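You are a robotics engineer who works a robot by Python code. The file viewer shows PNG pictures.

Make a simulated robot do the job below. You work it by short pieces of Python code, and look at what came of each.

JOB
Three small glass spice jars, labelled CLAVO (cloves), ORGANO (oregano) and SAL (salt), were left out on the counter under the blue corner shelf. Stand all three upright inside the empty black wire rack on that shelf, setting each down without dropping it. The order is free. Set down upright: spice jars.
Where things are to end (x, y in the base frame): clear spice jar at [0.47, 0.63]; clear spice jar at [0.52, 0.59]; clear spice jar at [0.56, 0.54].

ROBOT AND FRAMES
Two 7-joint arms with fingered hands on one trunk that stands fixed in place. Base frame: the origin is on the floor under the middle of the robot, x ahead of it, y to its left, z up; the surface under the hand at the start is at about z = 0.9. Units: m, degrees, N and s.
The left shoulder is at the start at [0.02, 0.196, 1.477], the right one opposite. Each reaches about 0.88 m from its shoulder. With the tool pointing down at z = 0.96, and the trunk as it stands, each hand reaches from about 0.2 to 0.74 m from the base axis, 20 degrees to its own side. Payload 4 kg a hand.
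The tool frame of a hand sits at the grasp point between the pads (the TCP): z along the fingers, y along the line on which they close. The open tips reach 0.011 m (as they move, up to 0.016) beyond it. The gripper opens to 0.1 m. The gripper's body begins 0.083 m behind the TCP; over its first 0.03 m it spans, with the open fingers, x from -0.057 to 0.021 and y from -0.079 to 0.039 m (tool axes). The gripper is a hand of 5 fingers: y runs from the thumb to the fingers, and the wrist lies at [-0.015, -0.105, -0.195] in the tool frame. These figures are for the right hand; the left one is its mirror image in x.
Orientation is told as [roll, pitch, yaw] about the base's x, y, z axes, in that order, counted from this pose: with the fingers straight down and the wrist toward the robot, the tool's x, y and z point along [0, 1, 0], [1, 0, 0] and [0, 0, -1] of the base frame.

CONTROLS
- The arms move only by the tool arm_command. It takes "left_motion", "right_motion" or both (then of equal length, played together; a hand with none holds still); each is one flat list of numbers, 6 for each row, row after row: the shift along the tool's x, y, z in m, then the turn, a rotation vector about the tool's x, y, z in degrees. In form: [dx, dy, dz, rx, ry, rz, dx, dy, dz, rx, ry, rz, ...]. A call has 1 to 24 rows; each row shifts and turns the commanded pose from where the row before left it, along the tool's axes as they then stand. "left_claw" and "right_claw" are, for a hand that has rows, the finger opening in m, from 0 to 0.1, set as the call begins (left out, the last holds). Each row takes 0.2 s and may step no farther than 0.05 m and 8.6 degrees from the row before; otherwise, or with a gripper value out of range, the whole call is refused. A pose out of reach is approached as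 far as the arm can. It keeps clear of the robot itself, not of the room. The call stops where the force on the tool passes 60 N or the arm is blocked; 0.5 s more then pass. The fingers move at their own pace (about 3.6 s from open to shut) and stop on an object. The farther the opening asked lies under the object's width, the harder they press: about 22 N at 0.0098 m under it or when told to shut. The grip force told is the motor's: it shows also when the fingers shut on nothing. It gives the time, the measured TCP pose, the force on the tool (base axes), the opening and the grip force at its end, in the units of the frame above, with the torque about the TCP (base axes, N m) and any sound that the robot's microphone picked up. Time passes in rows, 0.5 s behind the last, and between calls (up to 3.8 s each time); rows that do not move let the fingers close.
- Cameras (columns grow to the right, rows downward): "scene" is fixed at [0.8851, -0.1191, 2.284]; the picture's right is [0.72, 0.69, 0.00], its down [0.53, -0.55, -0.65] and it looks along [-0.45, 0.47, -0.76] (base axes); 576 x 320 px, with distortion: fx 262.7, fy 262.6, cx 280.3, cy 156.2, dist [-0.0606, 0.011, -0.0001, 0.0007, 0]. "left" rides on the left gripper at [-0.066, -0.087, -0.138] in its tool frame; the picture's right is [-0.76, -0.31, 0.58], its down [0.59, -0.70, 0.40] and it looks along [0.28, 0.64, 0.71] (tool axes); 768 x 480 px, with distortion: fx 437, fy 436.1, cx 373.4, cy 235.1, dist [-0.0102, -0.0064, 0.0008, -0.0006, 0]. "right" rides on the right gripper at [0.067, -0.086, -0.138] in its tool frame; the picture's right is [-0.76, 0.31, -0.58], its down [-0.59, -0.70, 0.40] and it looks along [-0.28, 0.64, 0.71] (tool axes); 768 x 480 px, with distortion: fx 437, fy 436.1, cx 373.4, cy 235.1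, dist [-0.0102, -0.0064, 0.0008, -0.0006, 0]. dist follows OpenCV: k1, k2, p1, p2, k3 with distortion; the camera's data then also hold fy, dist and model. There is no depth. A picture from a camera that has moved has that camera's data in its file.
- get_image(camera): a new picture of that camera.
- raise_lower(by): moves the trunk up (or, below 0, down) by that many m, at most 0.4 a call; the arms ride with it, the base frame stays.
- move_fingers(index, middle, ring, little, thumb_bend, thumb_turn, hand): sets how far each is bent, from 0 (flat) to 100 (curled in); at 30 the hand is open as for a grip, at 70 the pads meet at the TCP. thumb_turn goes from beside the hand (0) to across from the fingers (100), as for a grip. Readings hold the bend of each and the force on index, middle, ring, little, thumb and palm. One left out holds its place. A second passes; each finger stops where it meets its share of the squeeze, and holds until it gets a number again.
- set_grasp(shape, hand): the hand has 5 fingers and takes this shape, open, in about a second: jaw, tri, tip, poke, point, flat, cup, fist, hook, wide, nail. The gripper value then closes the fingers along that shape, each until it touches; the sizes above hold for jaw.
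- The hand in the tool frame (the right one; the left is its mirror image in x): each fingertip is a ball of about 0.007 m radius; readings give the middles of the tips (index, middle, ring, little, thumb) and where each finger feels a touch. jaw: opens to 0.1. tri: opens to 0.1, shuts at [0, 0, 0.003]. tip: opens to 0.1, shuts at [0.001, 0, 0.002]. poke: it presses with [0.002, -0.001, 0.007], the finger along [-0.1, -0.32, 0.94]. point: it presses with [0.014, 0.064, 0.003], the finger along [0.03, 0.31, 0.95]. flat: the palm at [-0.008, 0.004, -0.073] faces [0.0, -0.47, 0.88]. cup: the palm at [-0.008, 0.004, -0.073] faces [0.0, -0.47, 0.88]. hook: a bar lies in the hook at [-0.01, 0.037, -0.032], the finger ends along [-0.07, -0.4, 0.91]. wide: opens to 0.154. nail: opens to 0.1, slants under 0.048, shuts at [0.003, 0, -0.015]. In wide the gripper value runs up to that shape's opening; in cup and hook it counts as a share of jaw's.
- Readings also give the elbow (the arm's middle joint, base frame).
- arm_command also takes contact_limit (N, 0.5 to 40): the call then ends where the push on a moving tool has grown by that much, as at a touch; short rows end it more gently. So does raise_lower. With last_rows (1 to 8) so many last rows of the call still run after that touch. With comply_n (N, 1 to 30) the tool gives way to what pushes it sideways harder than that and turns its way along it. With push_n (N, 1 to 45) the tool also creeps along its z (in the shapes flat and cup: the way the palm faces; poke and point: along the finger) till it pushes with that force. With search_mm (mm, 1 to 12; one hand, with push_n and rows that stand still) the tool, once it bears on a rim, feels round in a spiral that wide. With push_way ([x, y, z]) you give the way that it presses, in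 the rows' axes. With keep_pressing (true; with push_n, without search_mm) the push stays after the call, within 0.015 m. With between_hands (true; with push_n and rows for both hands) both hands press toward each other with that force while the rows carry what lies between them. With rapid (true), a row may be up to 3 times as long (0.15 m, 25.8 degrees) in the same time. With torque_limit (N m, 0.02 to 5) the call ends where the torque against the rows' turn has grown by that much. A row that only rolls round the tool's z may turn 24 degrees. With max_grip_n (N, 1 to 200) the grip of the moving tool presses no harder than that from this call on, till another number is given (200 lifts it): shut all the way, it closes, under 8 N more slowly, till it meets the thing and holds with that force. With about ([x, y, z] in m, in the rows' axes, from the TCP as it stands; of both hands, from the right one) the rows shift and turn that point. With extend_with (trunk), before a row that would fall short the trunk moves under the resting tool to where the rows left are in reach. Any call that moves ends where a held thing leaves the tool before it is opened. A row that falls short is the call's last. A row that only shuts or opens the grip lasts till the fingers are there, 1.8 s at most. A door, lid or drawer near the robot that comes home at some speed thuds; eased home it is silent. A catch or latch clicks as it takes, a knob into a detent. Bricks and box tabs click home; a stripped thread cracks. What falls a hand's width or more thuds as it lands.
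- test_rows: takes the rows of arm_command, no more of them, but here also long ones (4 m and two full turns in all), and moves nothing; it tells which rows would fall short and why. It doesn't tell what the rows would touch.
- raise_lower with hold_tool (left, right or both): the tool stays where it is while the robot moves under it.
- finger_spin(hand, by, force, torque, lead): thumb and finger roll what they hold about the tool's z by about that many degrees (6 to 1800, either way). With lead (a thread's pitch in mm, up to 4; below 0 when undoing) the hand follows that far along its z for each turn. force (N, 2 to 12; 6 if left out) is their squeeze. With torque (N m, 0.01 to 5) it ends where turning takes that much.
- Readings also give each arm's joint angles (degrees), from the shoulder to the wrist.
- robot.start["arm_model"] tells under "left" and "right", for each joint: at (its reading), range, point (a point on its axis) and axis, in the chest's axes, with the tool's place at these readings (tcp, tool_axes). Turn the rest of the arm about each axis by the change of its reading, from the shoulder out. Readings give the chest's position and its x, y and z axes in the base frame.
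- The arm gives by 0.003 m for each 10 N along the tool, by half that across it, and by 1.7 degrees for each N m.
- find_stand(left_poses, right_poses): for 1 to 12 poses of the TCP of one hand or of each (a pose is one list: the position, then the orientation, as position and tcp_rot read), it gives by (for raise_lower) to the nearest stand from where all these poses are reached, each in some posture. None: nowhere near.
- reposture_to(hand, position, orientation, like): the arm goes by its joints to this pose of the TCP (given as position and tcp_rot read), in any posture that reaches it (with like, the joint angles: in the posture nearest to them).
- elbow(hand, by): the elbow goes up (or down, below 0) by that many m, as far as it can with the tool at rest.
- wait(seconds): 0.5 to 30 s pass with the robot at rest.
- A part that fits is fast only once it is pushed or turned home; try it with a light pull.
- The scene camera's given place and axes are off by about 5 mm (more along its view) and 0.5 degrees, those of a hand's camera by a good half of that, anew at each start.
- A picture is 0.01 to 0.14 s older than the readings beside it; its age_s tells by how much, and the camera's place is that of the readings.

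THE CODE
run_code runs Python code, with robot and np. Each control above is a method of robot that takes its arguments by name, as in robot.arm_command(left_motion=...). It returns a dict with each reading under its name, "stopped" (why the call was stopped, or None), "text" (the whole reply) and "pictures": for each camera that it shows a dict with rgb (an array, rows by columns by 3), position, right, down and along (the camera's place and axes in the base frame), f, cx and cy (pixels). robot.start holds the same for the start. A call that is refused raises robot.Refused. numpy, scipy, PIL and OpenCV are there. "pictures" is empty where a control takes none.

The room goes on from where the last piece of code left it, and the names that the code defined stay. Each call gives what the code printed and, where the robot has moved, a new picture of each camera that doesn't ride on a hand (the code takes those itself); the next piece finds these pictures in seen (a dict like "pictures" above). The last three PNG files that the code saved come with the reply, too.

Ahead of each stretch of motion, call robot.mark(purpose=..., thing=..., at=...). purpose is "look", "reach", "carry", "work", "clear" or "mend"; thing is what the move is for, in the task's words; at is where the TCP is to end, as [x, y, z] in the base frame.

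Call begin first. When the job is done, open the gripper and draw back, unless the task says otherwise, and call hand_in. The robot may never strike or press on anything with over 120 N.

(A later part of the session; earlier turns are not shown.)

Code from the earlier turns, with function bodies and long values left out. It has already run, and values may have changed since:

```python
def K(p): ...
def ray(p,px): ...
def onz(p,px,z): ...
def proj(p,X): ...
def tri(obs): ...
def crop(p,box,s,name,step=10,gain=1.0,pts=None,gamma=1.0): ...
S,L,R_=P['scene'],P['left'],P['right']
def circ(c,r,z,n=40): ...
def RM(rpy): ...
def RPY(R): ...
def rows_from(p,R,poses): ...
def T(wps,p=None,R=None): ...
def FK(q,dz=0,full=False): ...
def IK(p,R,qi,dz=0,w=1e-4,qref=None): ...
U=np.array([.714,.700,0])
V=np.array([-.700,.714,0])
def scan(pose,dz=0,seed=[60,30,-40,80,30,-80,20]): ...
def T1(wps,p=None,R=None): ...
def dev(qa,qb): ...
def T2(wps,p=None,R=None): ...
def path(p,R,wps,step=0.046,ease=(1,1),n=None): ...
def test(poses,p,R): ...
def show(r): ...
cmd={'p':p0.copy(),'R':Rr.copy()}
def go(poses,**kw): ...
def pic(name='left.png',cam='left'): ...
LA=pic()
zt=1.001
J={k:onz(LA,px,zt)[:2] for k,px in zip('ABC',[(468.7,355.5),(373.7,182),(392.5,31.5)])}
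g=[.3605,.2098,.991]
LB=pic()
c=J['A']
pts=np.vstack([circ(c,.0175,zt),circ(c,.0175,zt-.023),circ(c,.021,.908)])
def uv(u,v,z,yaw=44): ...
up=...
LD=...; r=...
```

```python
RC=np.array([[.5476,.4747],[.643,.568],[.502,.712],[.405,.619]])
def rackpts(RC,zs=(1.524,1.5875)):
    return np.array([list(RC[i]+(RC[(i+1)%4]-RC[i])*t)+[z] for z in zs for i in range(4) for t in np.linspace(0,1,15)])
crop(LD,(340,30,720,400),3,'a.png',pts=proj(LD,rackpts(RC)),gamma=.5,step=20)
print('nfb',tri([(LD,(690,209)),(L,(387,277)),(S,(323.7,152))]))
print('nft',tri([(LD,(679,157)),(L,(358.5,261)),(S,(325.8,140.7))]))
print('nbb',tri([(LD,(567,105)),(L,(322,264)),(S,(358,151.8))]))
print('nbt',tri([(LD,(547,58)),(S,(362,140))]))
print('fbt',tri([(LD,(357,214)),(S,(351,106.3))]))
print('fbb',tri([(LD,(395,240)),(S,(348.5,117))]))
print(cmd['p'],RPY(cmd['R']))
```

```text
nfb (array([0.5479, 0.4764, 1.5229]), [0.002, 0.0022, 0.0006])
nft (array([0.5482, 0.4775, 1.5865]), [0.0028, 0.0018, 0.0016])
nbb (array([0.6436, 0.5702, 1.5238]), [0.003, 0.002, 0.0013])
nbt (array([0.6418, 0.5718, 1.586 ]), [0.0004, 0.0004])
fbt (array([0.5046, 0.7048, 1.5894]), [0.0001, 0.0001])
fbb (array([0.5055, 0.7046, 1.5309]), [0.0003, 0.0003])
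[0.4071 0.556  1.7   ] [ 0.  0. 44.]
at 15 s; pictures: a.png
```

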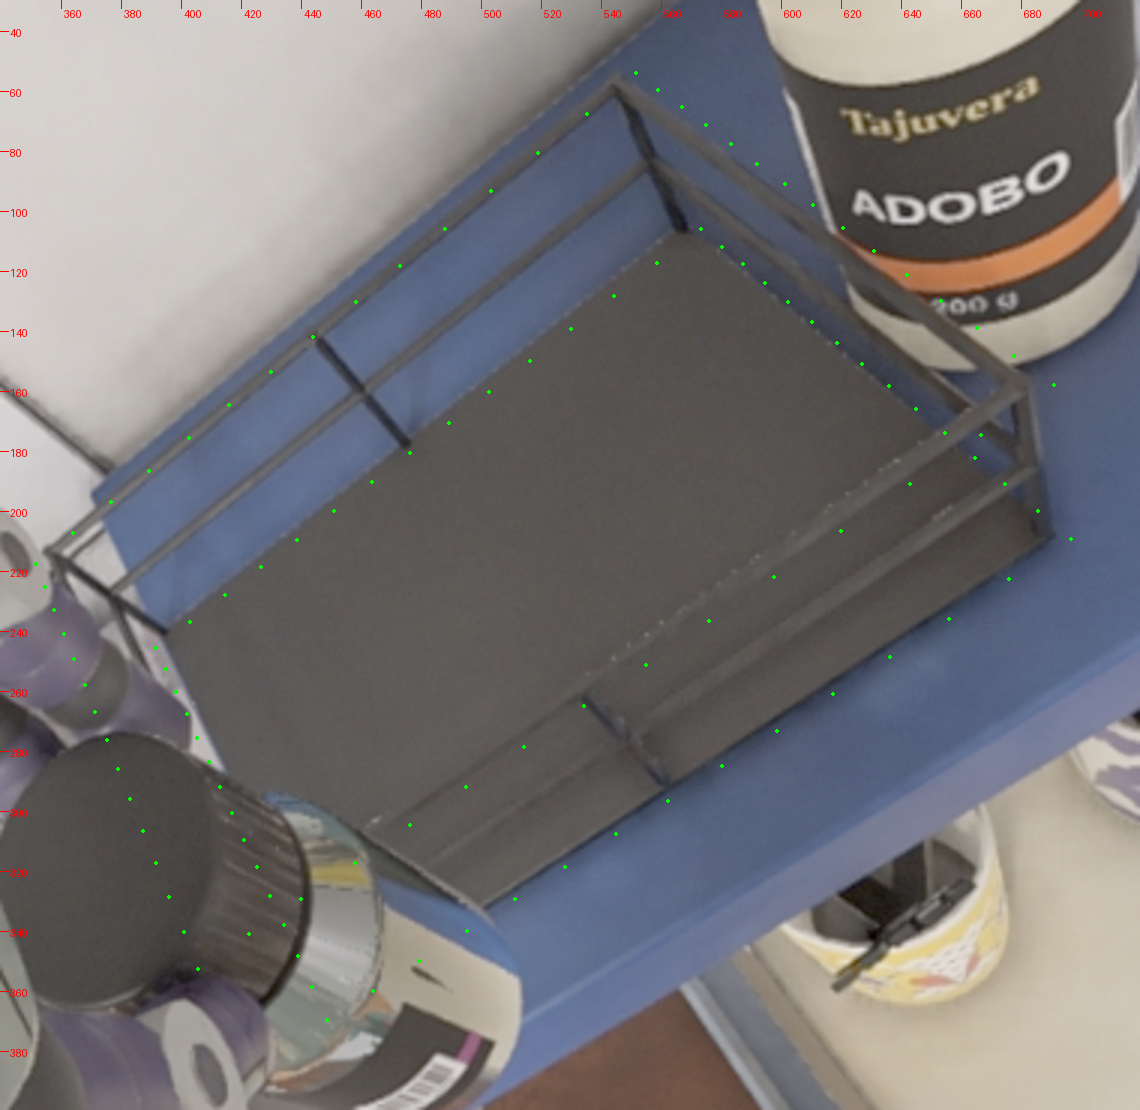

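```python
for n,px in (('nft',(679,157)),('nbt',(546,58)),('fbt',(357,214)),('fmt',(533,260))):
    X=onz(LD,px,1.586);print(n,X@U,X@V)
cmd['p']=np.array(r['left_position'])-[0,0,.001]
ps=path(cmd['p'],cmd['R'],[uv(.752,.115,1.69),uv(.782,.116,1.655),uv(.783,.116,1.625)],step=.03)
t=test(ps,cmd['p'],cmd['R']);print(len(ps),t)
if 'every row' in t:
    r=go(ps);print(r['stopped'],r['left_position'],r['left_tcp_rot'],r['left_wrist_force'])
    if not r['stopped']:
        r=go(path(cmd['p'],cmd['R'],[uv(.783,.116,1.595)],step=.003,ease=(0,0)),contact_limit=2.5)
    show(r);LE=pic()
```

```text
nft 0.7285691616302592 -0.04162554065042499
nbt 0.8585972657660932 -0.04054377561380073
fbt 0.8572980225940471 0.15149156296813535
fmt 0.7268729429883424 0.0559375010727295
7 every row is in reach
None [0.4792, 0.6302, 1.6232] [0.2, -0.2, 44.0] [0.4, -0.5, -2.0]
stopped: stopped in row 5 (left hand): the force on the tool changed by as much as was asked; the commanded pose now lies on the row's line, as far along as the tool got
t: 18.2
left_position: [0.4765, 0.6307, 1.6165]
left_tcp_rot: [0.2, -0.1, 44.0]
left_wrist_force: [0.8, 0.3, -0.9]
left_torque: [-0.01, 0.01, 0.01]
left_width: 0.0268
left_finger_force: 11.6
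left_shape: tri
left_bend: [60.0, 61.0, 100.0, 100.0, 55.0, 100.0]
left_finger forces: [5.9, 5.4, 0.0, 0.1, 11.6, 0.0]
left_fingertips: [[-0.0096, 0.0186, 0.0039], [0.0088, 0.0187, 0.0043], [0.0232, -0.019, -0.0555], [0.0318, -0.0177, -0.0631], [0.0003, -0.0257, 0.0028]]
left_touch: [[-0.0085, 0.014, 0.0039], [0.0073, 0.0142, 0.0042], -, -, [0.0004, -0.0213, 0.0036]]
left_joint angles: [-21.0, 127.4, 29.8, 51.5, 99.8, -80.0, 25.5]
left_elbow: [0.1209, 0.4608, 1.6752]
left joints allow a turn about the tool's z of: [40.0, -60.0]
trunk travel left (down, up): [-0.674, 0.073]
chest position: [0.0012, 0.0004, 1.4771]
stopped in row 5 (left hand): the force on the tool changed by as much as was asked; the commanded pose now lies on the row's line, as far along as the tool got
at 18 s; pictures: scene, left.png
```

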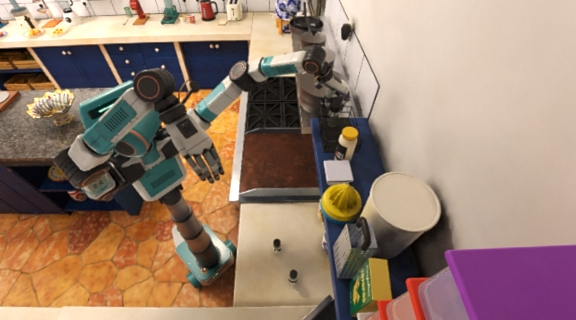

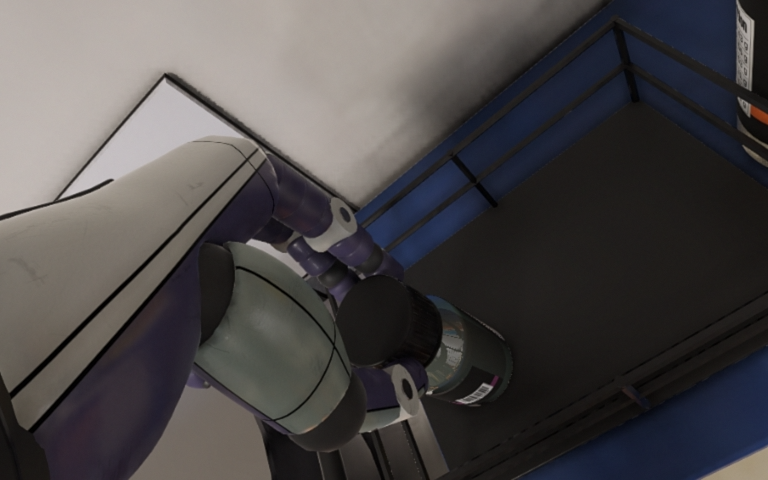

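```python
r=robot.wait(seconds=0.5);print(r['left_position'],r.get('left_mean force'),r['left_wrist_force'])
print('nbb',tri([(LD,(567,106)),(LE,(636,102))]),'mid back',tri([(LD,(475,178)),(LE,(496,206))]),'mid front top',tri([(LD,(533,260)),(LE,(620,381))]))
print('nbb',tri([(S,(358,151.8)),(LE,(636,102))]),tri([(L,(322,264)),(LE,(636,102))]))
crop(LE,(320,200,680,480),3,'a.png',gamma=.45,step=20)
```

```text
[0.4764, 0.6306, 1.6165] [0.0, 0.18, -0.97] [-0.8, -0.1, -0.7]
nbb (array([0.6498, 0.5765, 1.515 ]), [0.0009, 0.0009]) mid back (array([0.5737, 0.6414, 1.5255]), [0.0006, 0.0006]) mid front top (array([0.4818, 0.5518, 1.5796]), [0.0005, 0.0005])
nbb (array([0.6426, 0.5737, 1.5207]), [0.0018, 0.0018]) (array([0.6562, 0.5778, 1.5078]), [0.0016, 0.0016])
at 19 s; pictures: scene, a.png
```

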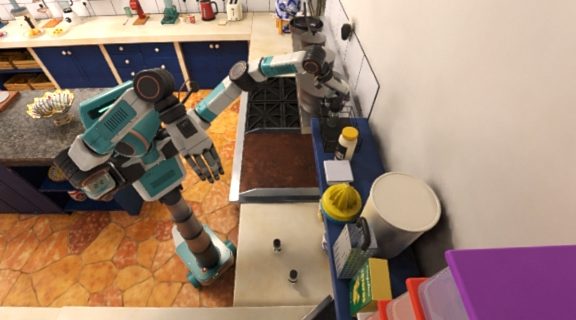

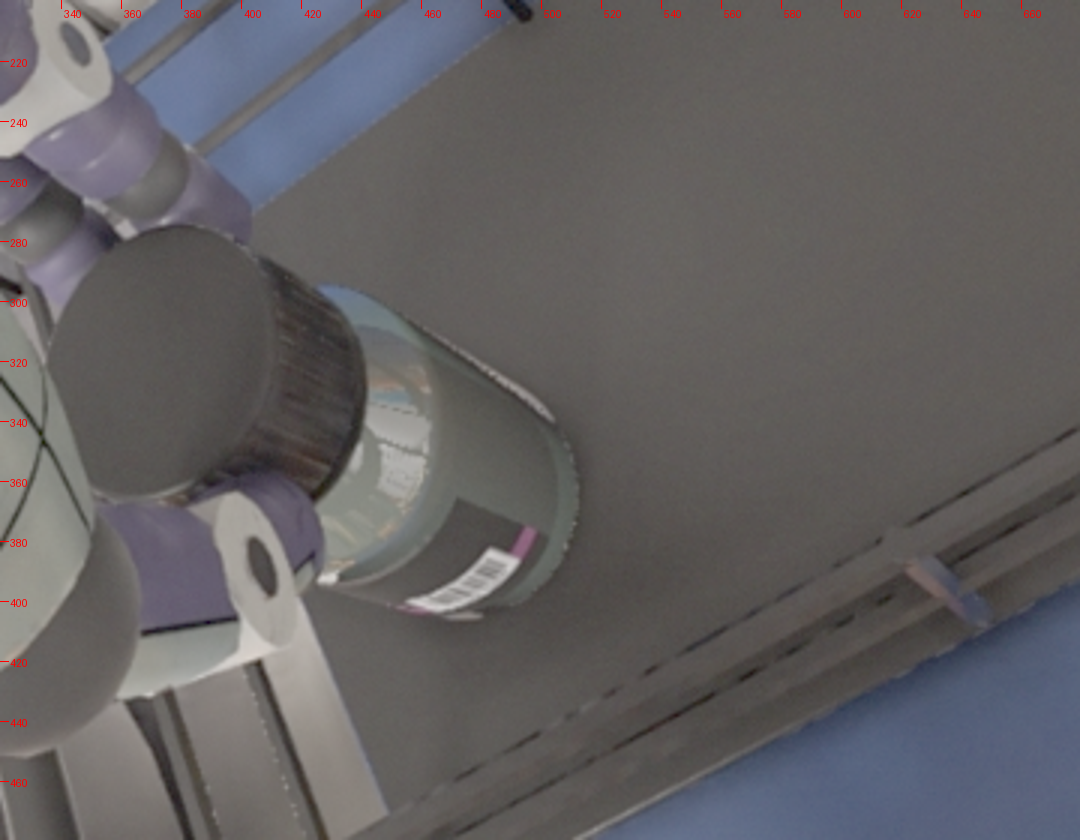

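```python
r=robot.arm_command(left_motion=[0,0,.001,0,0,0]+[0.]*18,contact_limit=4)
print(r['stopped'],r['left_position'],r.get('left_mean force'),r['left_wrist_force'])
```

```text
None [0.4762, 0.6302, 1.6163] [0.2, 0.04, 0.72] [-0.3, 0.1, 1.4]
at 20 s; pictures: scene
```

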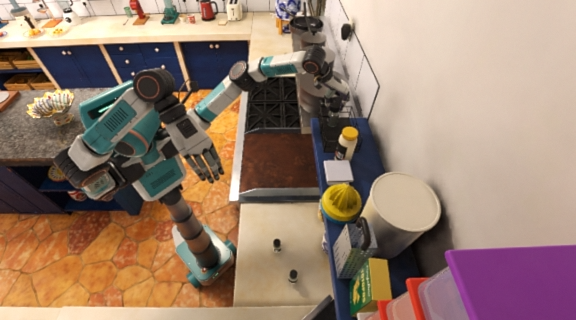

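```python
robot.mark(purpose='clear',thing='spice jar',at=uv(.70,.11,1.665)[:3])
r=robot.arm_command(left_motion=[0.]*6,left_claw=0.06);show(r)
cmd['p']=np.array(r['left_position'])
LF=pic()
print([onz(LB,(370.7,318.5),z) for z in (1.0,1.002,1.004)])
print(tri([(LB,(290,110)),(L,(618.2,308.8))]),onz(LB,(290,110),1.001))
B=[.514,.242]
out=path(cmd['p'],cmd['R'],[uv(.778,.116,1.655),uv(.70,.11,1.665)],ease=(1,0))
for m in ([.37,.41],[.39,.41],[.40,.39],[.38,.44],[.42,.38]):
    ps=path(cmd['p'],cmd['R'],[uv(.776,.116,1.655),uv(.70,.11,1.665),uv(.60,.085,1.61,36),m+[1.45,0,0,22],[m[0]+.02,m[1]-.03,1.30,0,0,14],B+[1.07,0,0,10]],step=.048)
    print(m,len(ps),test(ps[:24],cmd['p'],cmd['R']))
```

```text
stopped: None
t: 21.4
left_position: [0.4771, 0.63, 1.615]
left_tcp_rot: [0.2, -0.2, 44.0]
left_wrist_force: [-0.4, -0.2, 0.7]
left_mean force: [0.11, 0.2, 0.29]
left_torque: [-0.01, 0.02, 0.0]
left_width: 0.0619
left_finger_force: 0.0
left_shape: tri
left_bend: [45.0, 46.0, 94.0, 96.0, 46.0, 100.0]
left_finger forces: [0.0, 0.0, 0.0, 0.1, 0.1, 0.0]
left_fingertips: [[-0.009, 0.0363, 0.0041], [0.0087, 0.0372, 0.0038], [0.0242, -0.0164, -0.0411], [0.0331, -0.0155, -0.0498], [0.0, -0.0389, 0.0029]]
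left_joint angles: [-20.8, 127.1, 29.7, 52.0, 99.6, -79.9, 25.8]
left_elbow: [0.1238, 0.4644, 1.6733]
left joints allow a turn about the tool's z of: [40.0, -60.0]
trunk travel left (down, up): [-0.674, 0.073]
chest position: [0.0011, 0.0003, 1.4771]
[array([0.3586, 0.2092, 1.    ]), array([0.3575, 0.208 , 1.002 ]), array([0.3564, 0.2067, 1.004 ])]
(array([0.5184, 0.2423, 0.9956]), [0.0001, 0.0001]) [0.5089 0.2378 1.001 ]
[0.37, 0.41] 21 every row is in reach
[0.39, 0.41] 20 every row is in reach
[0.4, 0.39] 20 left hand would fall short: row 19, 20 (row 19: joint 1, 2 at its end (1 is at the shoulder); short by 0.013 m and 0.0 degrees; another posture of the arm reaches the last pose; with extend_with the robot looks for a place from which the rows are in reach)
[0.38, 0.44] 21 every row is in reach
[0.42, 0.38] 20 left hand would fall short: row 19, 20 (row 19: joint 1, 2 at its end (1 is at the shoulder); short by 0.013 m and 0.0 degrees; another posture of the arm reaches the last pose; with extend_with the robot looks for a place from which the rows are in reach)
at 21 s; pictures: scene, left.png
```

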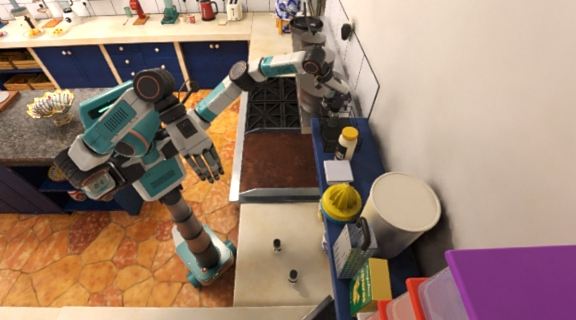

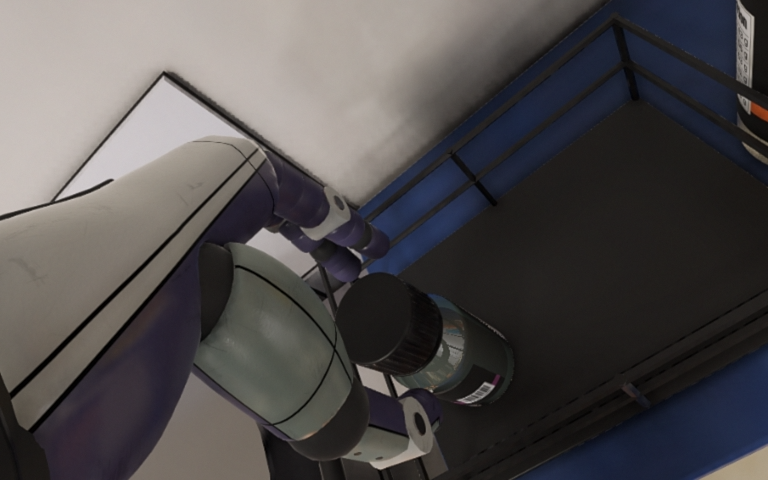

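```python
B=[.513,.2415]
ps=path(cmd['p'],cmd['R'],[uv(.778,.116,1.658),uv(.70,.11,1.668),uv(.60,.085,1.61,36),[.372,.42,1.45,0,0,22],[.39,.385,1.30,0,0,14],B+[1.06,0,0,10]],step=.047)
print([(round(float(q@U),3),round(float(q[2]),3)) for q,_ in ps])
t=test(ps,cmd['p'],cmd['R']);print(len(ps),t)
if 'every row' in t and ps[1][0]@U>.765 and ps[1][0][2]>1.65:
    robot.mark(purpose='reach',thing='second spice jar',at=B+[.991])
    r=go(ps);show(r);LG=pic()
    pts=np.vstack([np.vstack([circ(c,.0175,1.002),circ(c,.0175,.979),circ(c,.021,.903)]) for c in (B,J['C'])])
    crop(LG,(330,100,600,440),3,'a.png',pts=proj(LG,pts),gamma=.55,step=20)
```

```text
[(0.781, 1.631), (0.773, 1.661), (0.728, 1.667), (0.682, 1.666), (0.641, 1.648), (0.606, 1.619), (0.588, 1.581), (0.576, 1.538), (0.567, 1.494), (0.56, 1.449), (0.554, 1.405), (0.551, 1.36), (0.549, 1.315), (0.545, 1.272), (0.542, 1.232), (0.54, 1.193), (0.538, 1.157), (0.537, 1.122), (0.536, 1.091), (0.536, 1.07), (0.535, 1.06)]
21 every row is in reach
stopped: None
t: 26.1
left_position: [0.5142, 0.239, 1.0625]
left_tcp_rot: [-0.3, 0.1, 10.1]
left_wrist_force: [0.0, -0.3, -0.9]
left_torque: [0.01, 0.0, -0.01]
left_width: 0.062
left_finger_force: 0.0
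left_shape: tri
left_bend: [45.0, 46.0, 94.0, 96.0, 46.0, 100.0]
left_finger forces: [0.0, 0.0, 0.1, 0.0, 0.1, 0.1]
left_fingertips: [[-0.009, 0.0363, 0.0041], [0.0087, 0.0372, 0.0038], [0.0242, -0.0164, -0.0411], [0.0323, -0.0163, -0.0486], [0.0, -0.0389, 0.0029]]
left_joint angles: [16.6, 34.9, -26.0, 105.9, 15.4, -74.9, 41.6]
left_elbow: [0.1283, 0.3767, 1.2081]
left joints allow a turn about the tool's z of: [210.0, -190.0]
trunk travel left (down, up): [-0.674, 0.073]
chest position: [0.0011, 0.0001, 1.4774]
at 26 s; pictures: scene, left.png, a.png
```

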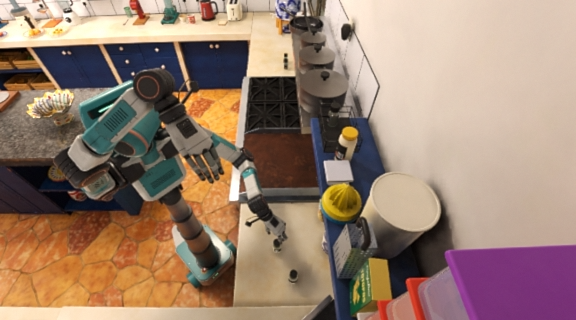

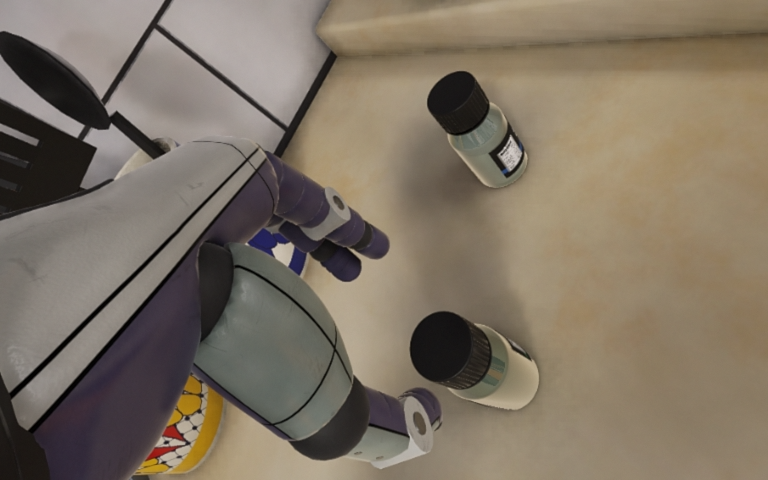

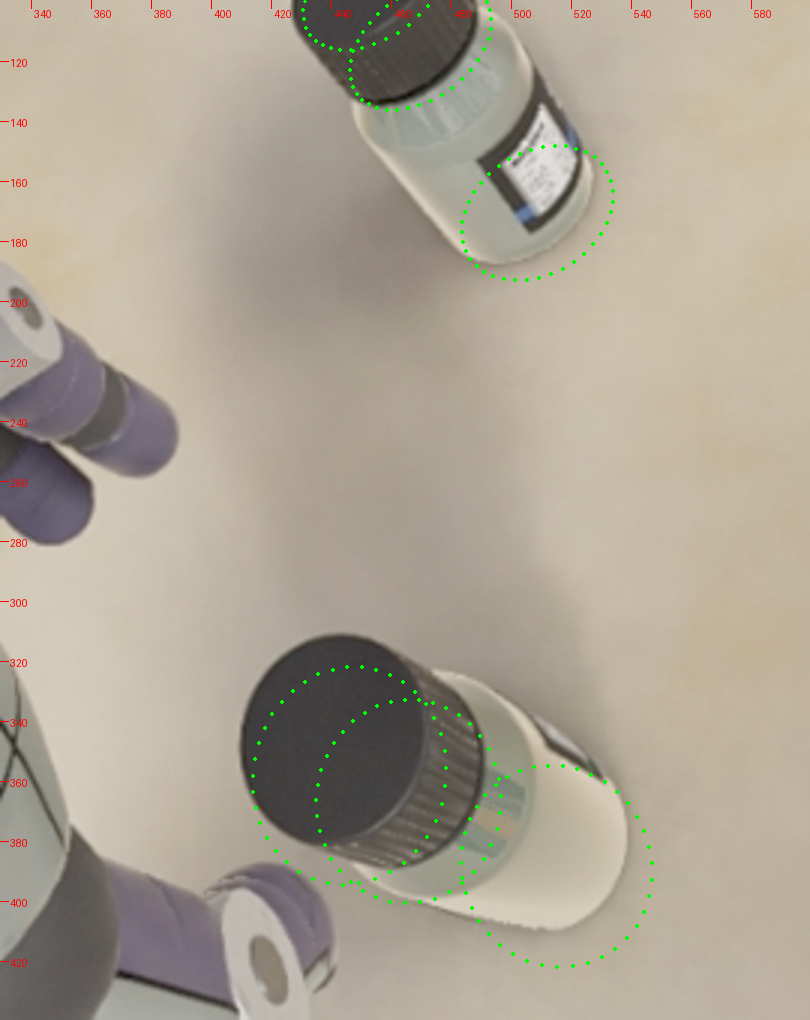

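```python
LG2=pic();print(LG['position'],LG2['position'],LG['along'],LG2['along'],LG['age_s'])
crop(LG2,(395,295,555,425),6,'a.png',gamma=.55)
crop(LG2,(415,60,545,200),7,'b.png',gamma=.55)
print('B',tri([(LG2,(441,346)),(LA,(373.7,182)),(LB,(290,110))]),'C',tri([(LG2,(451,93)),(LA,(392.5,31.5)),(L,(593.8,237))]))
```

```text
[0.4417 0.1591 1.199 ] [0.4417 0.1591 1.199 ] [ 0.5825  0.3885 -0.714 ] [ 0.5825  0.3885 -0.714 ] 0.029
B (array([0.5224, 0.2451, 0.9936]), [0.0004, 0.0006, 0.0008]) C (array([0.6803, 0.1863, 0.9975]), [0.0014, 0.0006, 0.0015])
at 26 s; pictures: left.png, a.png, b.png
```

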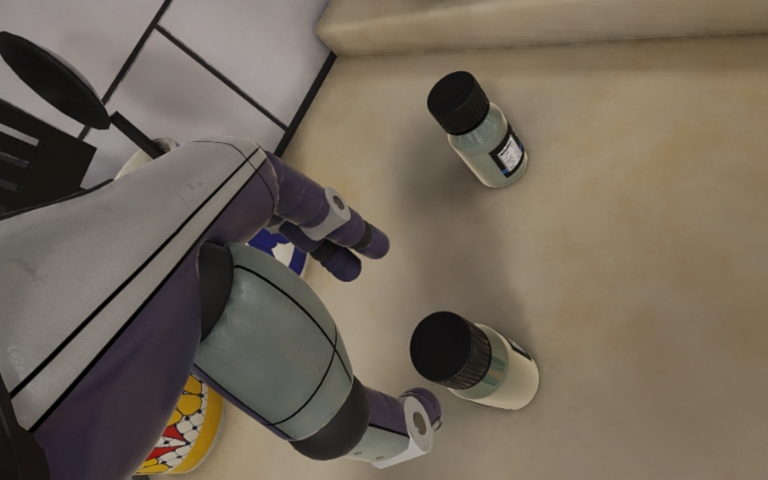

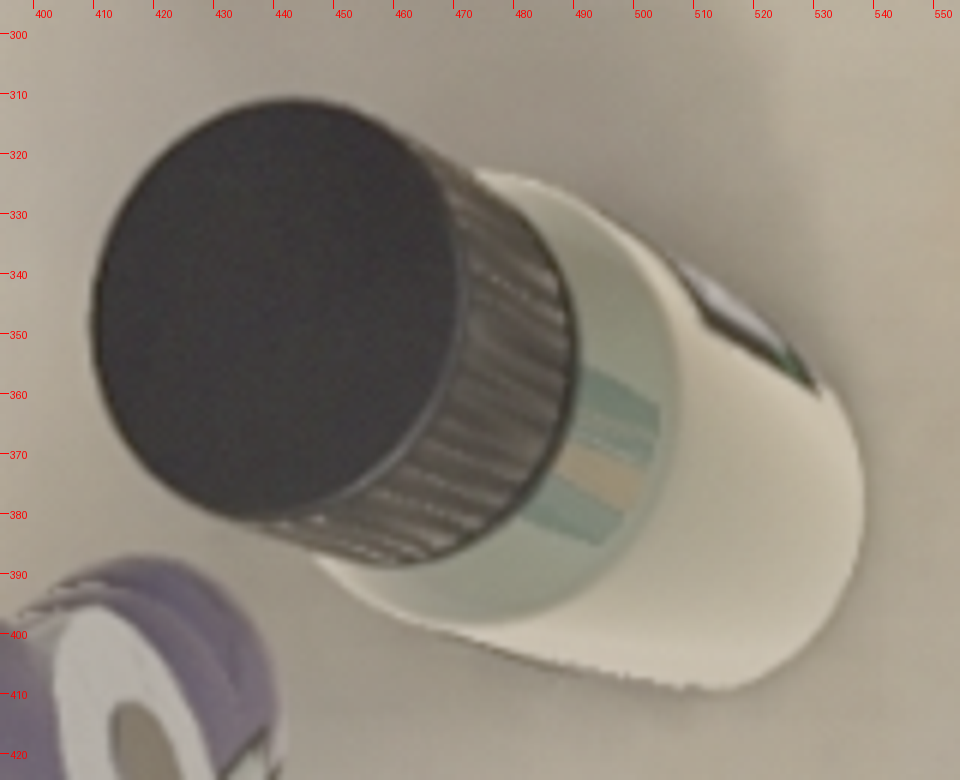

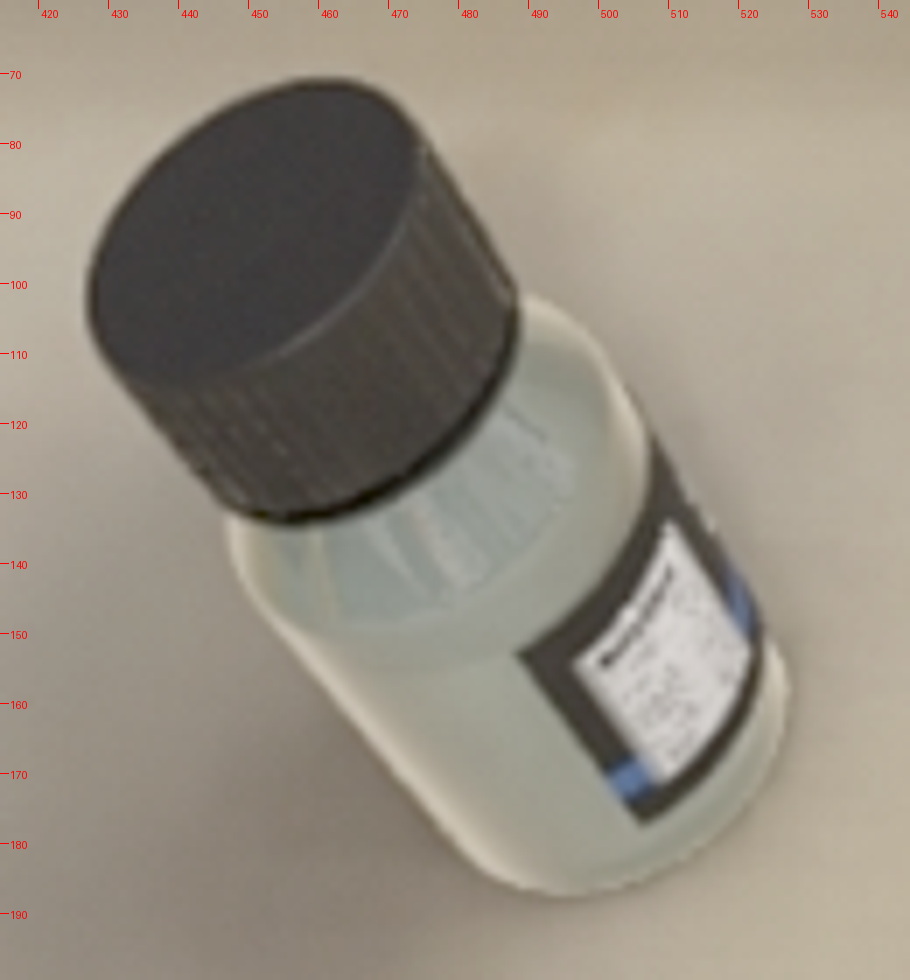

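```python
off=np.array([.358,.2096])-onz(LB,(370.7,318.5),.995)[:2]
B=list(onz(LG2,(441,346),.995)[:2]+off);C=list(onz(LG2,(451,93),.995)[:2]+off);print(off,B,C)
cmd['p']=np.array(r['left_position'])-[0,0,.0008];cmd['R']=RM(r['left_tcp_rot'])
robot.mark(purpose='reach',thing='second spice jar',at=B+[.989])
r=go(path(cmd['p'],cmd['R'],[B+[1.025,0,0,10],B+[.989,0,0,10]],step=.035));print(r['stopped'],r['left_position'],r['left_tcp_rot'],r['left_finger forces'])
LH=pic()
```

```text
[-0.0033 -0.0027] [np.float64(0.518190921657959), np.float64(0.24205607420305528)] [np.float64(0.6802902465262577), np.float64(0.18538528474168306)]
None [0.5179, 0.2424, 0.99] [0.2, -0.1, 10.1] [0.0, 0.0, 0.1, 0.0, 0.0, 0.0]
at 28 s; pictures: scene, left.png
```

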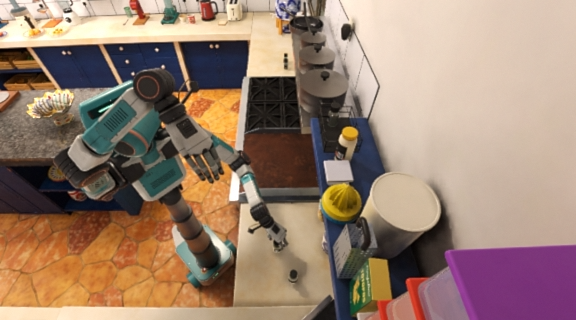

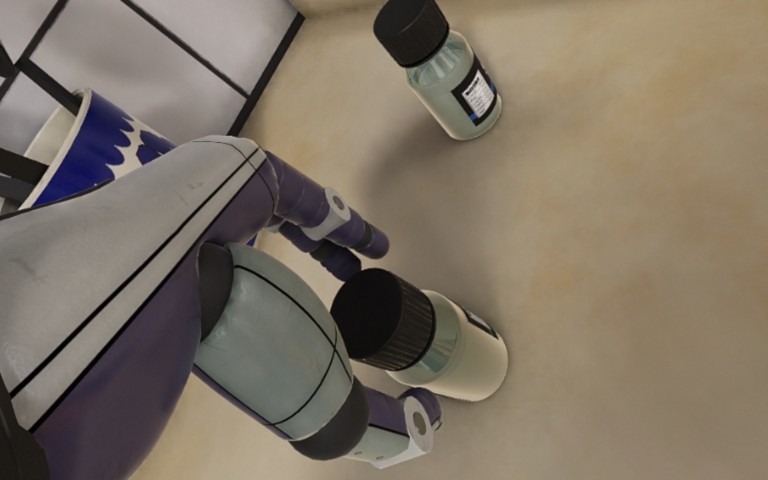

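```python
r=robot.arm_command(left_motion=[0.]*6,left_claw=0.0,max_grip_n=12);show(r)
zg=r['left_position'][2]
LI=pic()
up=path(cmd['p'],cmd['R'],[[B[0]-.003,B[1]+.004,1.04,0,0,10],[.41,.37,1.28,0,0,24],[.385,.43,1.47,0,0,36],uv(.60,.055,1.63,43),uv(.68,.056,1.70),uv(.752,.056,1.695),uv(.783,.056,1.665)],step=.047)
print(len(up),test(up,cmd['p'],cmd['R']))
print([(round(float(q@U),3),round(float(q[2]),3)) for q,_ in up])
for q,Q in up[-5:]:
    print(np.linalg.norm(q+Q@np.array([.015,-.105,-.195])-[.0204,.196,1.477]))
```

```text
stopped: None
t: 30.2
left_position: [0.5177, 0.2426, 0.9897]
left_tcp_rot: [0.2, -0.1, 10.1]
left_wrist_force: [0.6, -0.8, 0.0]
left_mean force: [0.29, -0.04, 0.01]
left_torque: [0.02, -0.01, 0.02]
left_width: 0.0298
left_finger_force: 8.7
left_shape: tri
left_bend: [61.0, 60.0, 97.0, 100.0, 55.0, 100.0]
left_finger forces: [4.3, 4.3, 0.1, 0.0, 8.1, 0.0]
left_fingertips: [[-0.0085, 0.0187, 0.0039], [0.0087, 0.0187, 0.0036], [0.0241, -0.0181, -0.047], [0.0312, -0.017, -0.0572], [0.0004, -0.0263, 0.0034]]
left_touch: [[-0.0073, 0.0149, 0.0045], [0.0075, 0.0155, 0.003], -, -, [-0.0011, -0.0209, 0.003]]
left_joint angles: [14.1, 31.7, -27.9, 95.2, 10.7, -63.6, 41.4]
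left_elbow: [0.1202, 0.3643, 1.1915]
left joints allow a turn about the tool's z of: [150.0, -150.0]
trunk travel left (down, up): [-0.674, 0.073]
chest position: [0.0011, 0.0002, 1.4773]
22 every row is in reach
[(0.54, 1.005), (0.54, 1.038), (0.541, 1.082), (0.541, 1.121), (0.542, 1.157), (0.544, 1.191), (0.546, 1.227), (0.55, 1.266), (0.555, 1.308), (0.56, 1.351), (0.565, 1.395), (0.571, 1.44), (0.578, 1.485), (0.584, 1.531), (0.589, 1.578), (0.598, 1.623), (0.62, 1.663), (0.655, 1.693), (0.701, 1.7), (0.747, 1.696), (0.773, 1.678), (0.783, 1.665)]
0.5751131673084291
0.6119882471732395
0.6440103092547418
0.6535756113628766
0.6530986132757732
at 30 s; pictures: scene, left.png
```

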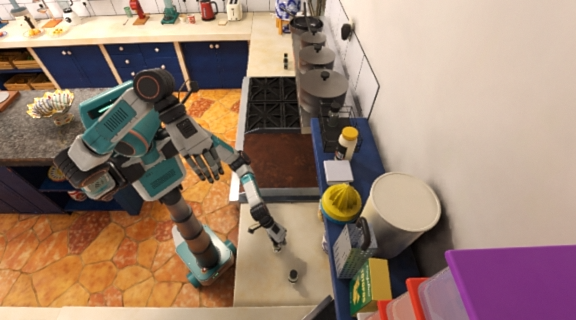

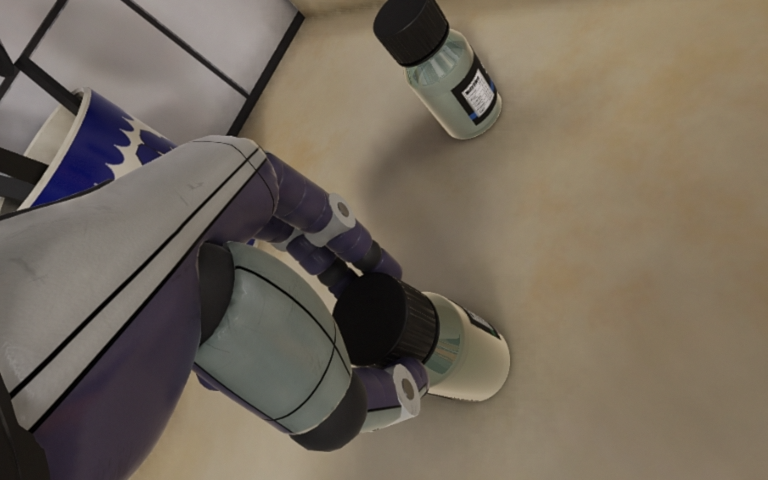

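```python
def PS(ws): return [(np.array(w[:3]),RM(w[3:])) for w in ws]
v=.056
up=path(cmd['p'],cmd['R'],[[B[0]-.003,B[1]+.004,1.04,0,0,10],[.41,.37,1.28,0,0,24],[.385,.43,1.47,0,0,36],uv(.60,.055,1.63,43),uv(.675,v,1.70),uv(.72,v,1.70)],step=.048,ease=(1,0))+PS([uv(.748,v,1.696),uv(.767,v,1.684),uv(.779,v,1.662),uv(.784,v,1.642),uv(.785,v,1.632)])
t=test(up,cmd['p'],cmd['R']);print(len(up),t)
if 'every row' in t:
    robot.mark(purpose='carry',thing='second spice jar',at=uv(.785,v,1.614)[:3])
    r=go(up);print(r['stopped'],r['left_position'],cmd['p'],r['left_tcp_rot'],r['left_wrist_force'],r['left_finger forces'],r['left_joint angles'])
    LJ=pic()
    crop(LJ,(280,160,720,480),2,'a.png',gamma=.45,step=20)
```

```text
24 every row is in reach
None [0.52, 0.5887, 1.6336] [0.5213 0.5895 1.632 ] [-0.1, -0.2, 44.0] [-0.3, -0.1, -1.1] [5.3, 5.9, 0.0, 0.0, 11.5, 0.0] [137.9, 52.0, -107.4, 44.7, 75.2, -92.6, 27.2]
at 37 s; pictures: scene, left.png, a.png
```

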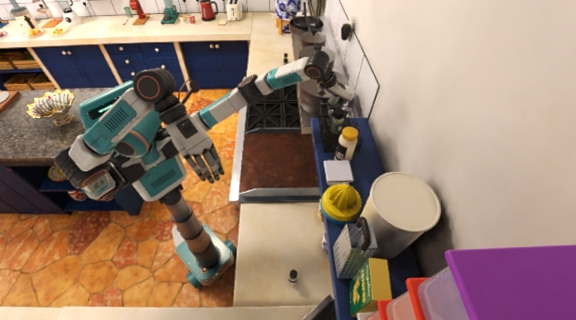

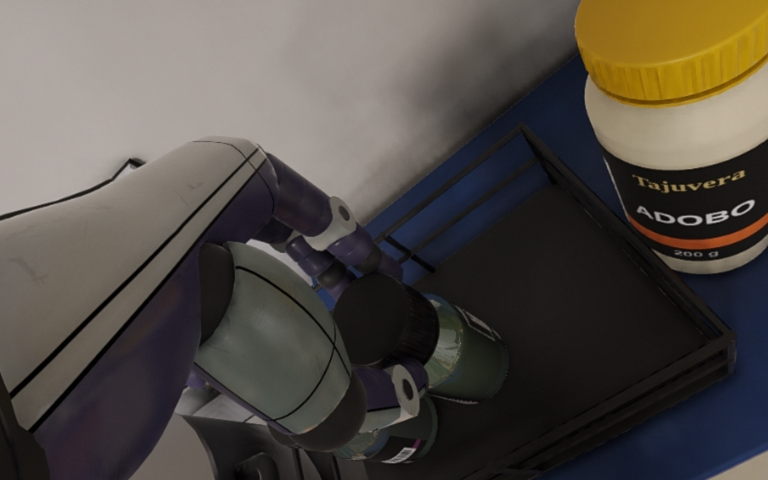

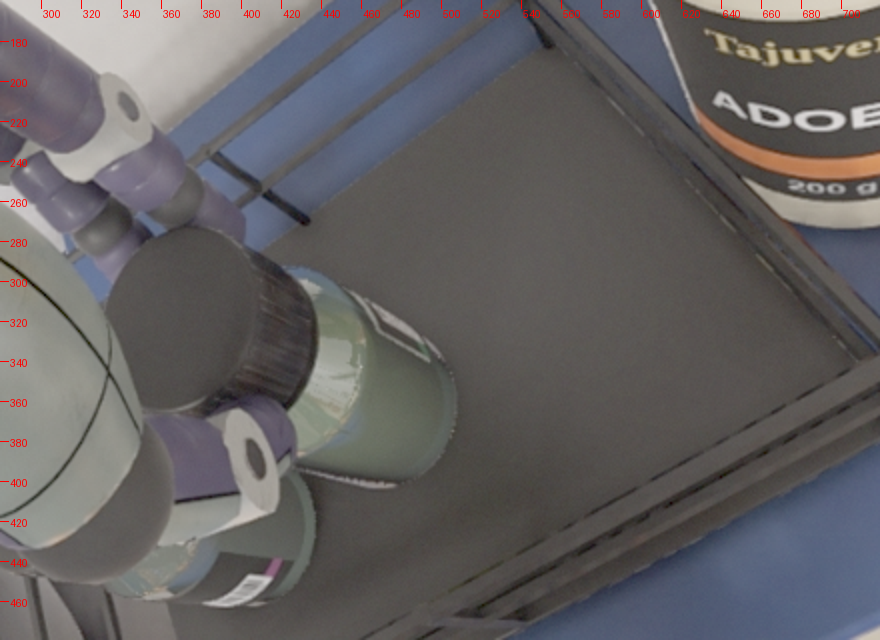

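```python
r=go(PS([uv(.785,v,z) for z in (1.627,1.622,1.618,1.616,1.614,1.613,1.612,1.611,1.610,1.609,1.608)]),contact_limit=3.5);show(r)
LK=pic()
print([robot.get_image(camera='left').get('left_wrist_force') for i in range(4)])
```

```text
stopped: stopped in row 10 (left hand): the force on the tool changed by as much as was asked; the commanded pose now lies on the row's line, as far along as the tool got
t: 39.7
left_position: [0.5202, 0.5873, 1.6139]
left_tcp_rot: [-0.1, -0.2, 44.0]
left_wrist_force: [0.7, 0.2, 0.1]
left_torque: [-0.03, 0.02, 0.0]
left_width: 0.0282
left_finger_force: 12.4
left_shape: tri
left_bend: [61.0, 61.0, 100.0, 100.0, 56.0, 100.0]
left_finger forces: [5.3, 5.3, 0.0, 0.0, 10.9, 0.1]
left_fingertips: [[-0.0089, 0.0175, 0.0043], [0.0096, 0.0175, 0.0033], [0.023, -0.0197, -0.0544], [0.0318, -0.017, -0.0635], [0.0004, -0.0263, 0.0034]]
left_touch: [[-0.0066, 0.0135, 0.0044], [0.0066, 0.0144, 0.0027], -, -, [-0.0009, -0.0212, 0.0027]]
left_joint angles: [137.0, 55.3, -106.9, 50.4, 74.4, -92.2, 30.0]
left_elbow: [0.1737, 0.4624, 1.6318]
left joints allow a turn about the tool's z of: [50.0, -50.0]
trunk travel left (down, up): [-0.674, 0.073]
chest position: [0.0009, 0.0002, 1.4765]
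stopped in row 10 (left hand): the force on the tool changed by as much as was asked; the commanded pose now lies on the row's line, as far along as the tool got
[None, None, None, None]
at 40 s; pictures: scene, left.png
```

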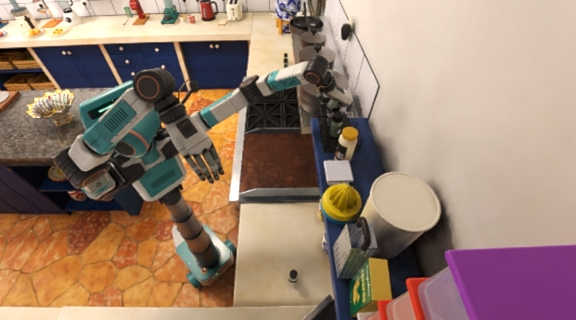

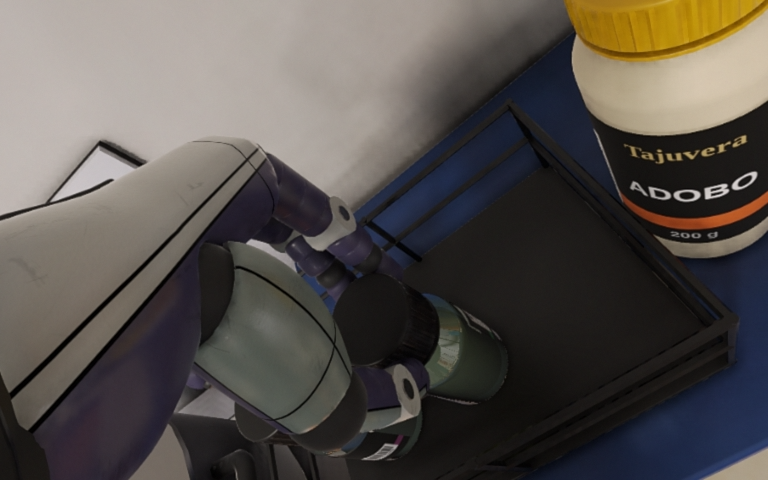

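```python
robot.mark(purpose='clear',thing='second spice jar',at=uv(.70,.056,1.668)[:3])
r=robot.arm_command(left_motion=[0.]*6,left_claw=0.06);print(r['stopped'],r['left_position'],r['left_width'],r['left_finger forces'])
cmd['p']=np.array(r['left_position']);cmd['R']=RM(r['left_tcp_rot'])
LL=pic()
print('microwave corners',tri([(L,(560,187)),(R_,(188,232))]),tri([(L,(526,128)),(R_,(229,173))]),tri([(L,(717,8)),(R_,(381,307))]))
X,e=tri([(S,(349.5,132)),(LJ,(678,12))]);print('bottle cap',X,e,X@U,X@V)
X=onz(LK,(690,258),1.522);print('bottle foot',X@U,X@V)
print('C',tri([(LG2,(451,93)),(LA,(392.5,31.5)),(LH,(399,15))]))
for m in ([.40,.40],[.45,.35],[.48,.32]):
    ps=path(cmd['p'],cmd['R'],[uv(.778,.056,1.656),uv(.70,.05,1.666),uv(.60,.015,1.61,36),m+[1.45,0,0,22],[m[0]+.08,m[1]-.07,1.28,0,0,10],C+[1.06,0,0,0]],step=.047)
    print(m,len(ps),test(ps+PS([C+[.989,0,0,0]]),cmd['p'],cmd['R']))
    print([(round(float(q@U),3),round(float(q[2]),3)) for q,_ in ps])
```

```text
None [0.5207, 0.5877, 1.6125] 0.0604 [0.0, 0.1, 0.0, 0.0, 0.0, 0.0]
microwave corners (array([0.8507, 0.1644, 0.9836]), [0.0001, 0.0001]) (array([0.8558, 0.1638, 1.2376]), [0.0007, 0.0007]) (array([ 0.8052, -0.2109,  1.2427]), [0.0035, 0.0035])
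bottle cap [0.6175 0.4982 1.6628] [0.0006, 0.0006] 0.7896212148350821 -0.07649083385306281
bottle foot 0.7722763451944977 -0.057692405531723716
C (array([0.6875, 0.1891, 0.9921]), [0.0006, 0.0017, 0.0022])
[0.4, 0.4] 23 every row is in reach
[(0.783, 1.628), (0.775, 1.658), (0.731, 1.665), (0.687, 1.665), (0.647, 1.65), (0.612, 1.626), (0.591, 1.588), (0.581, 1.544), (0.573, 1.5), (0.567, 1.455), (0.562, 1.413), (0.563, 1.374), (0.566, 1.337), (0.571, 1.302), (0.575, 1.268), (0.579, 1.234), (0.583, 1.201), (0.588, 1.17), (0.594, 1.141), (0.601, 1.112), (0.608, 1.086), (0.613, 1.068), (0.615, 1.06)]
[0.45, 0.35] 22 every row is in reach
[(0.783, 1.628), (0.775, 1.658), (0.73, 1.665), (0.685, 1.664), (0.644, 1.648), (0.61, 1.622), (0.589, 1.588), (0.578, 1.548), (0.572, 1.508), (0.568, 1.467), (0.564, 1.426), (0.564, 1.387), (0.567, 1.349), (0.571, 1.311), (0.575, 1.274), (0.58, 1.237), (0.585, 1.2), (0.591, 1.165), (0.598, 1.13), (0.606, 1.095), (0.612, 1.072), (0.615, 1.06)]
[0.48, 0.32] 22 every row is in reach
[(0.783, 1.628), (0.775, 1.658), (0.73, 1.665), (0.685, 1.664), (0.645, 1.647), (0.61, 1.621), (0.588, 1.591), (0.576, 1.556), (0.571, 1.521), (0.569, 1.484), (0.567, 1.447), (0.566, 1.409), (0.567, 1.371), (0.569, 1.332), (0.573, 1.293), (0.578, 1.255), (0.584, 1.216), (0.59, 1.177), (0.597, 1.139), (0.606, 1.1), (0.612, 1.073), (0.615, 1.06)]
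at 41 s; pictures: scene, left.png
```

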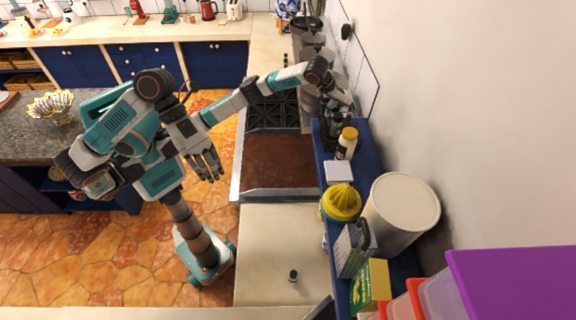

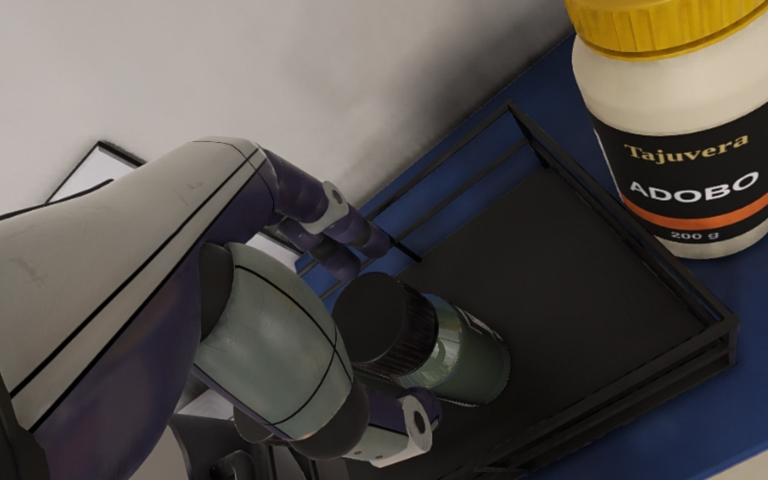

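```python
m=[.45,.35];C=[.681,.1855]
ps=path(cmd['p'],cmd['R'],[uv(.778,.056,1.656),uv(.70,.05,1.666),uv(.60,.015,1.61,36),m+[1.45,0,0,22],[m[0]+.08,m[1]-.07,1.28,0,0,10],C+[1.06,0,0,0]],step=.047)
robot.mark(purpose='reach',thing='third spice jar',at=C+[.989])
r=go(ps);show(r);LM=pic()
pts=circ(np.array(C)-off,.0175,.995)
crop(LM,(380,280,560,440),6,'a.png',pts=proj(LM,pts),gamma=.55)
```

```text
stopped: None
t: 46.9
left_position: [0.6802, 0.1871, 1.0608]
left_tcp_rot: [0.1, 0.0, 0.1]
left_wrist_force: [-0.1, 0.1, 0.9]
left_torque: [0.03, 0.0, -0.01]
left_width: 0.0604
left_finger_force: 0.1
left_shape: tri
left_bend: [46.0, 46.0, 93.0, 96.0, 46.0, 100.0]
left_finger forces: [0.0, 0.0, 0.0, 0.0, 0.0, 0.0]
left_fingertips: [[-0.0095, 0.0373, 0.0037], [0.0088, 0.037, 0.0039], [0.0244, -0.0159, -0.0412], [0.0335, -0.0161, -0.0491], [-0.0002, -0.037, 0.0027]]
left_joint angles: [82.4, 27.0, -119.2, 62.2, 60.6, -32.3, 63.0]
left_elbow: [0.3323, 0.3306, 1.4167]
left joints allow a turn about the tool's z of: [10.0, -70.0]
trunk travel left (down, up): [-0.674, 0.073]
chest position: [0.001, -0.0009, 1.4761]
at 47 s; pictures: scene, left.png, a.png
```

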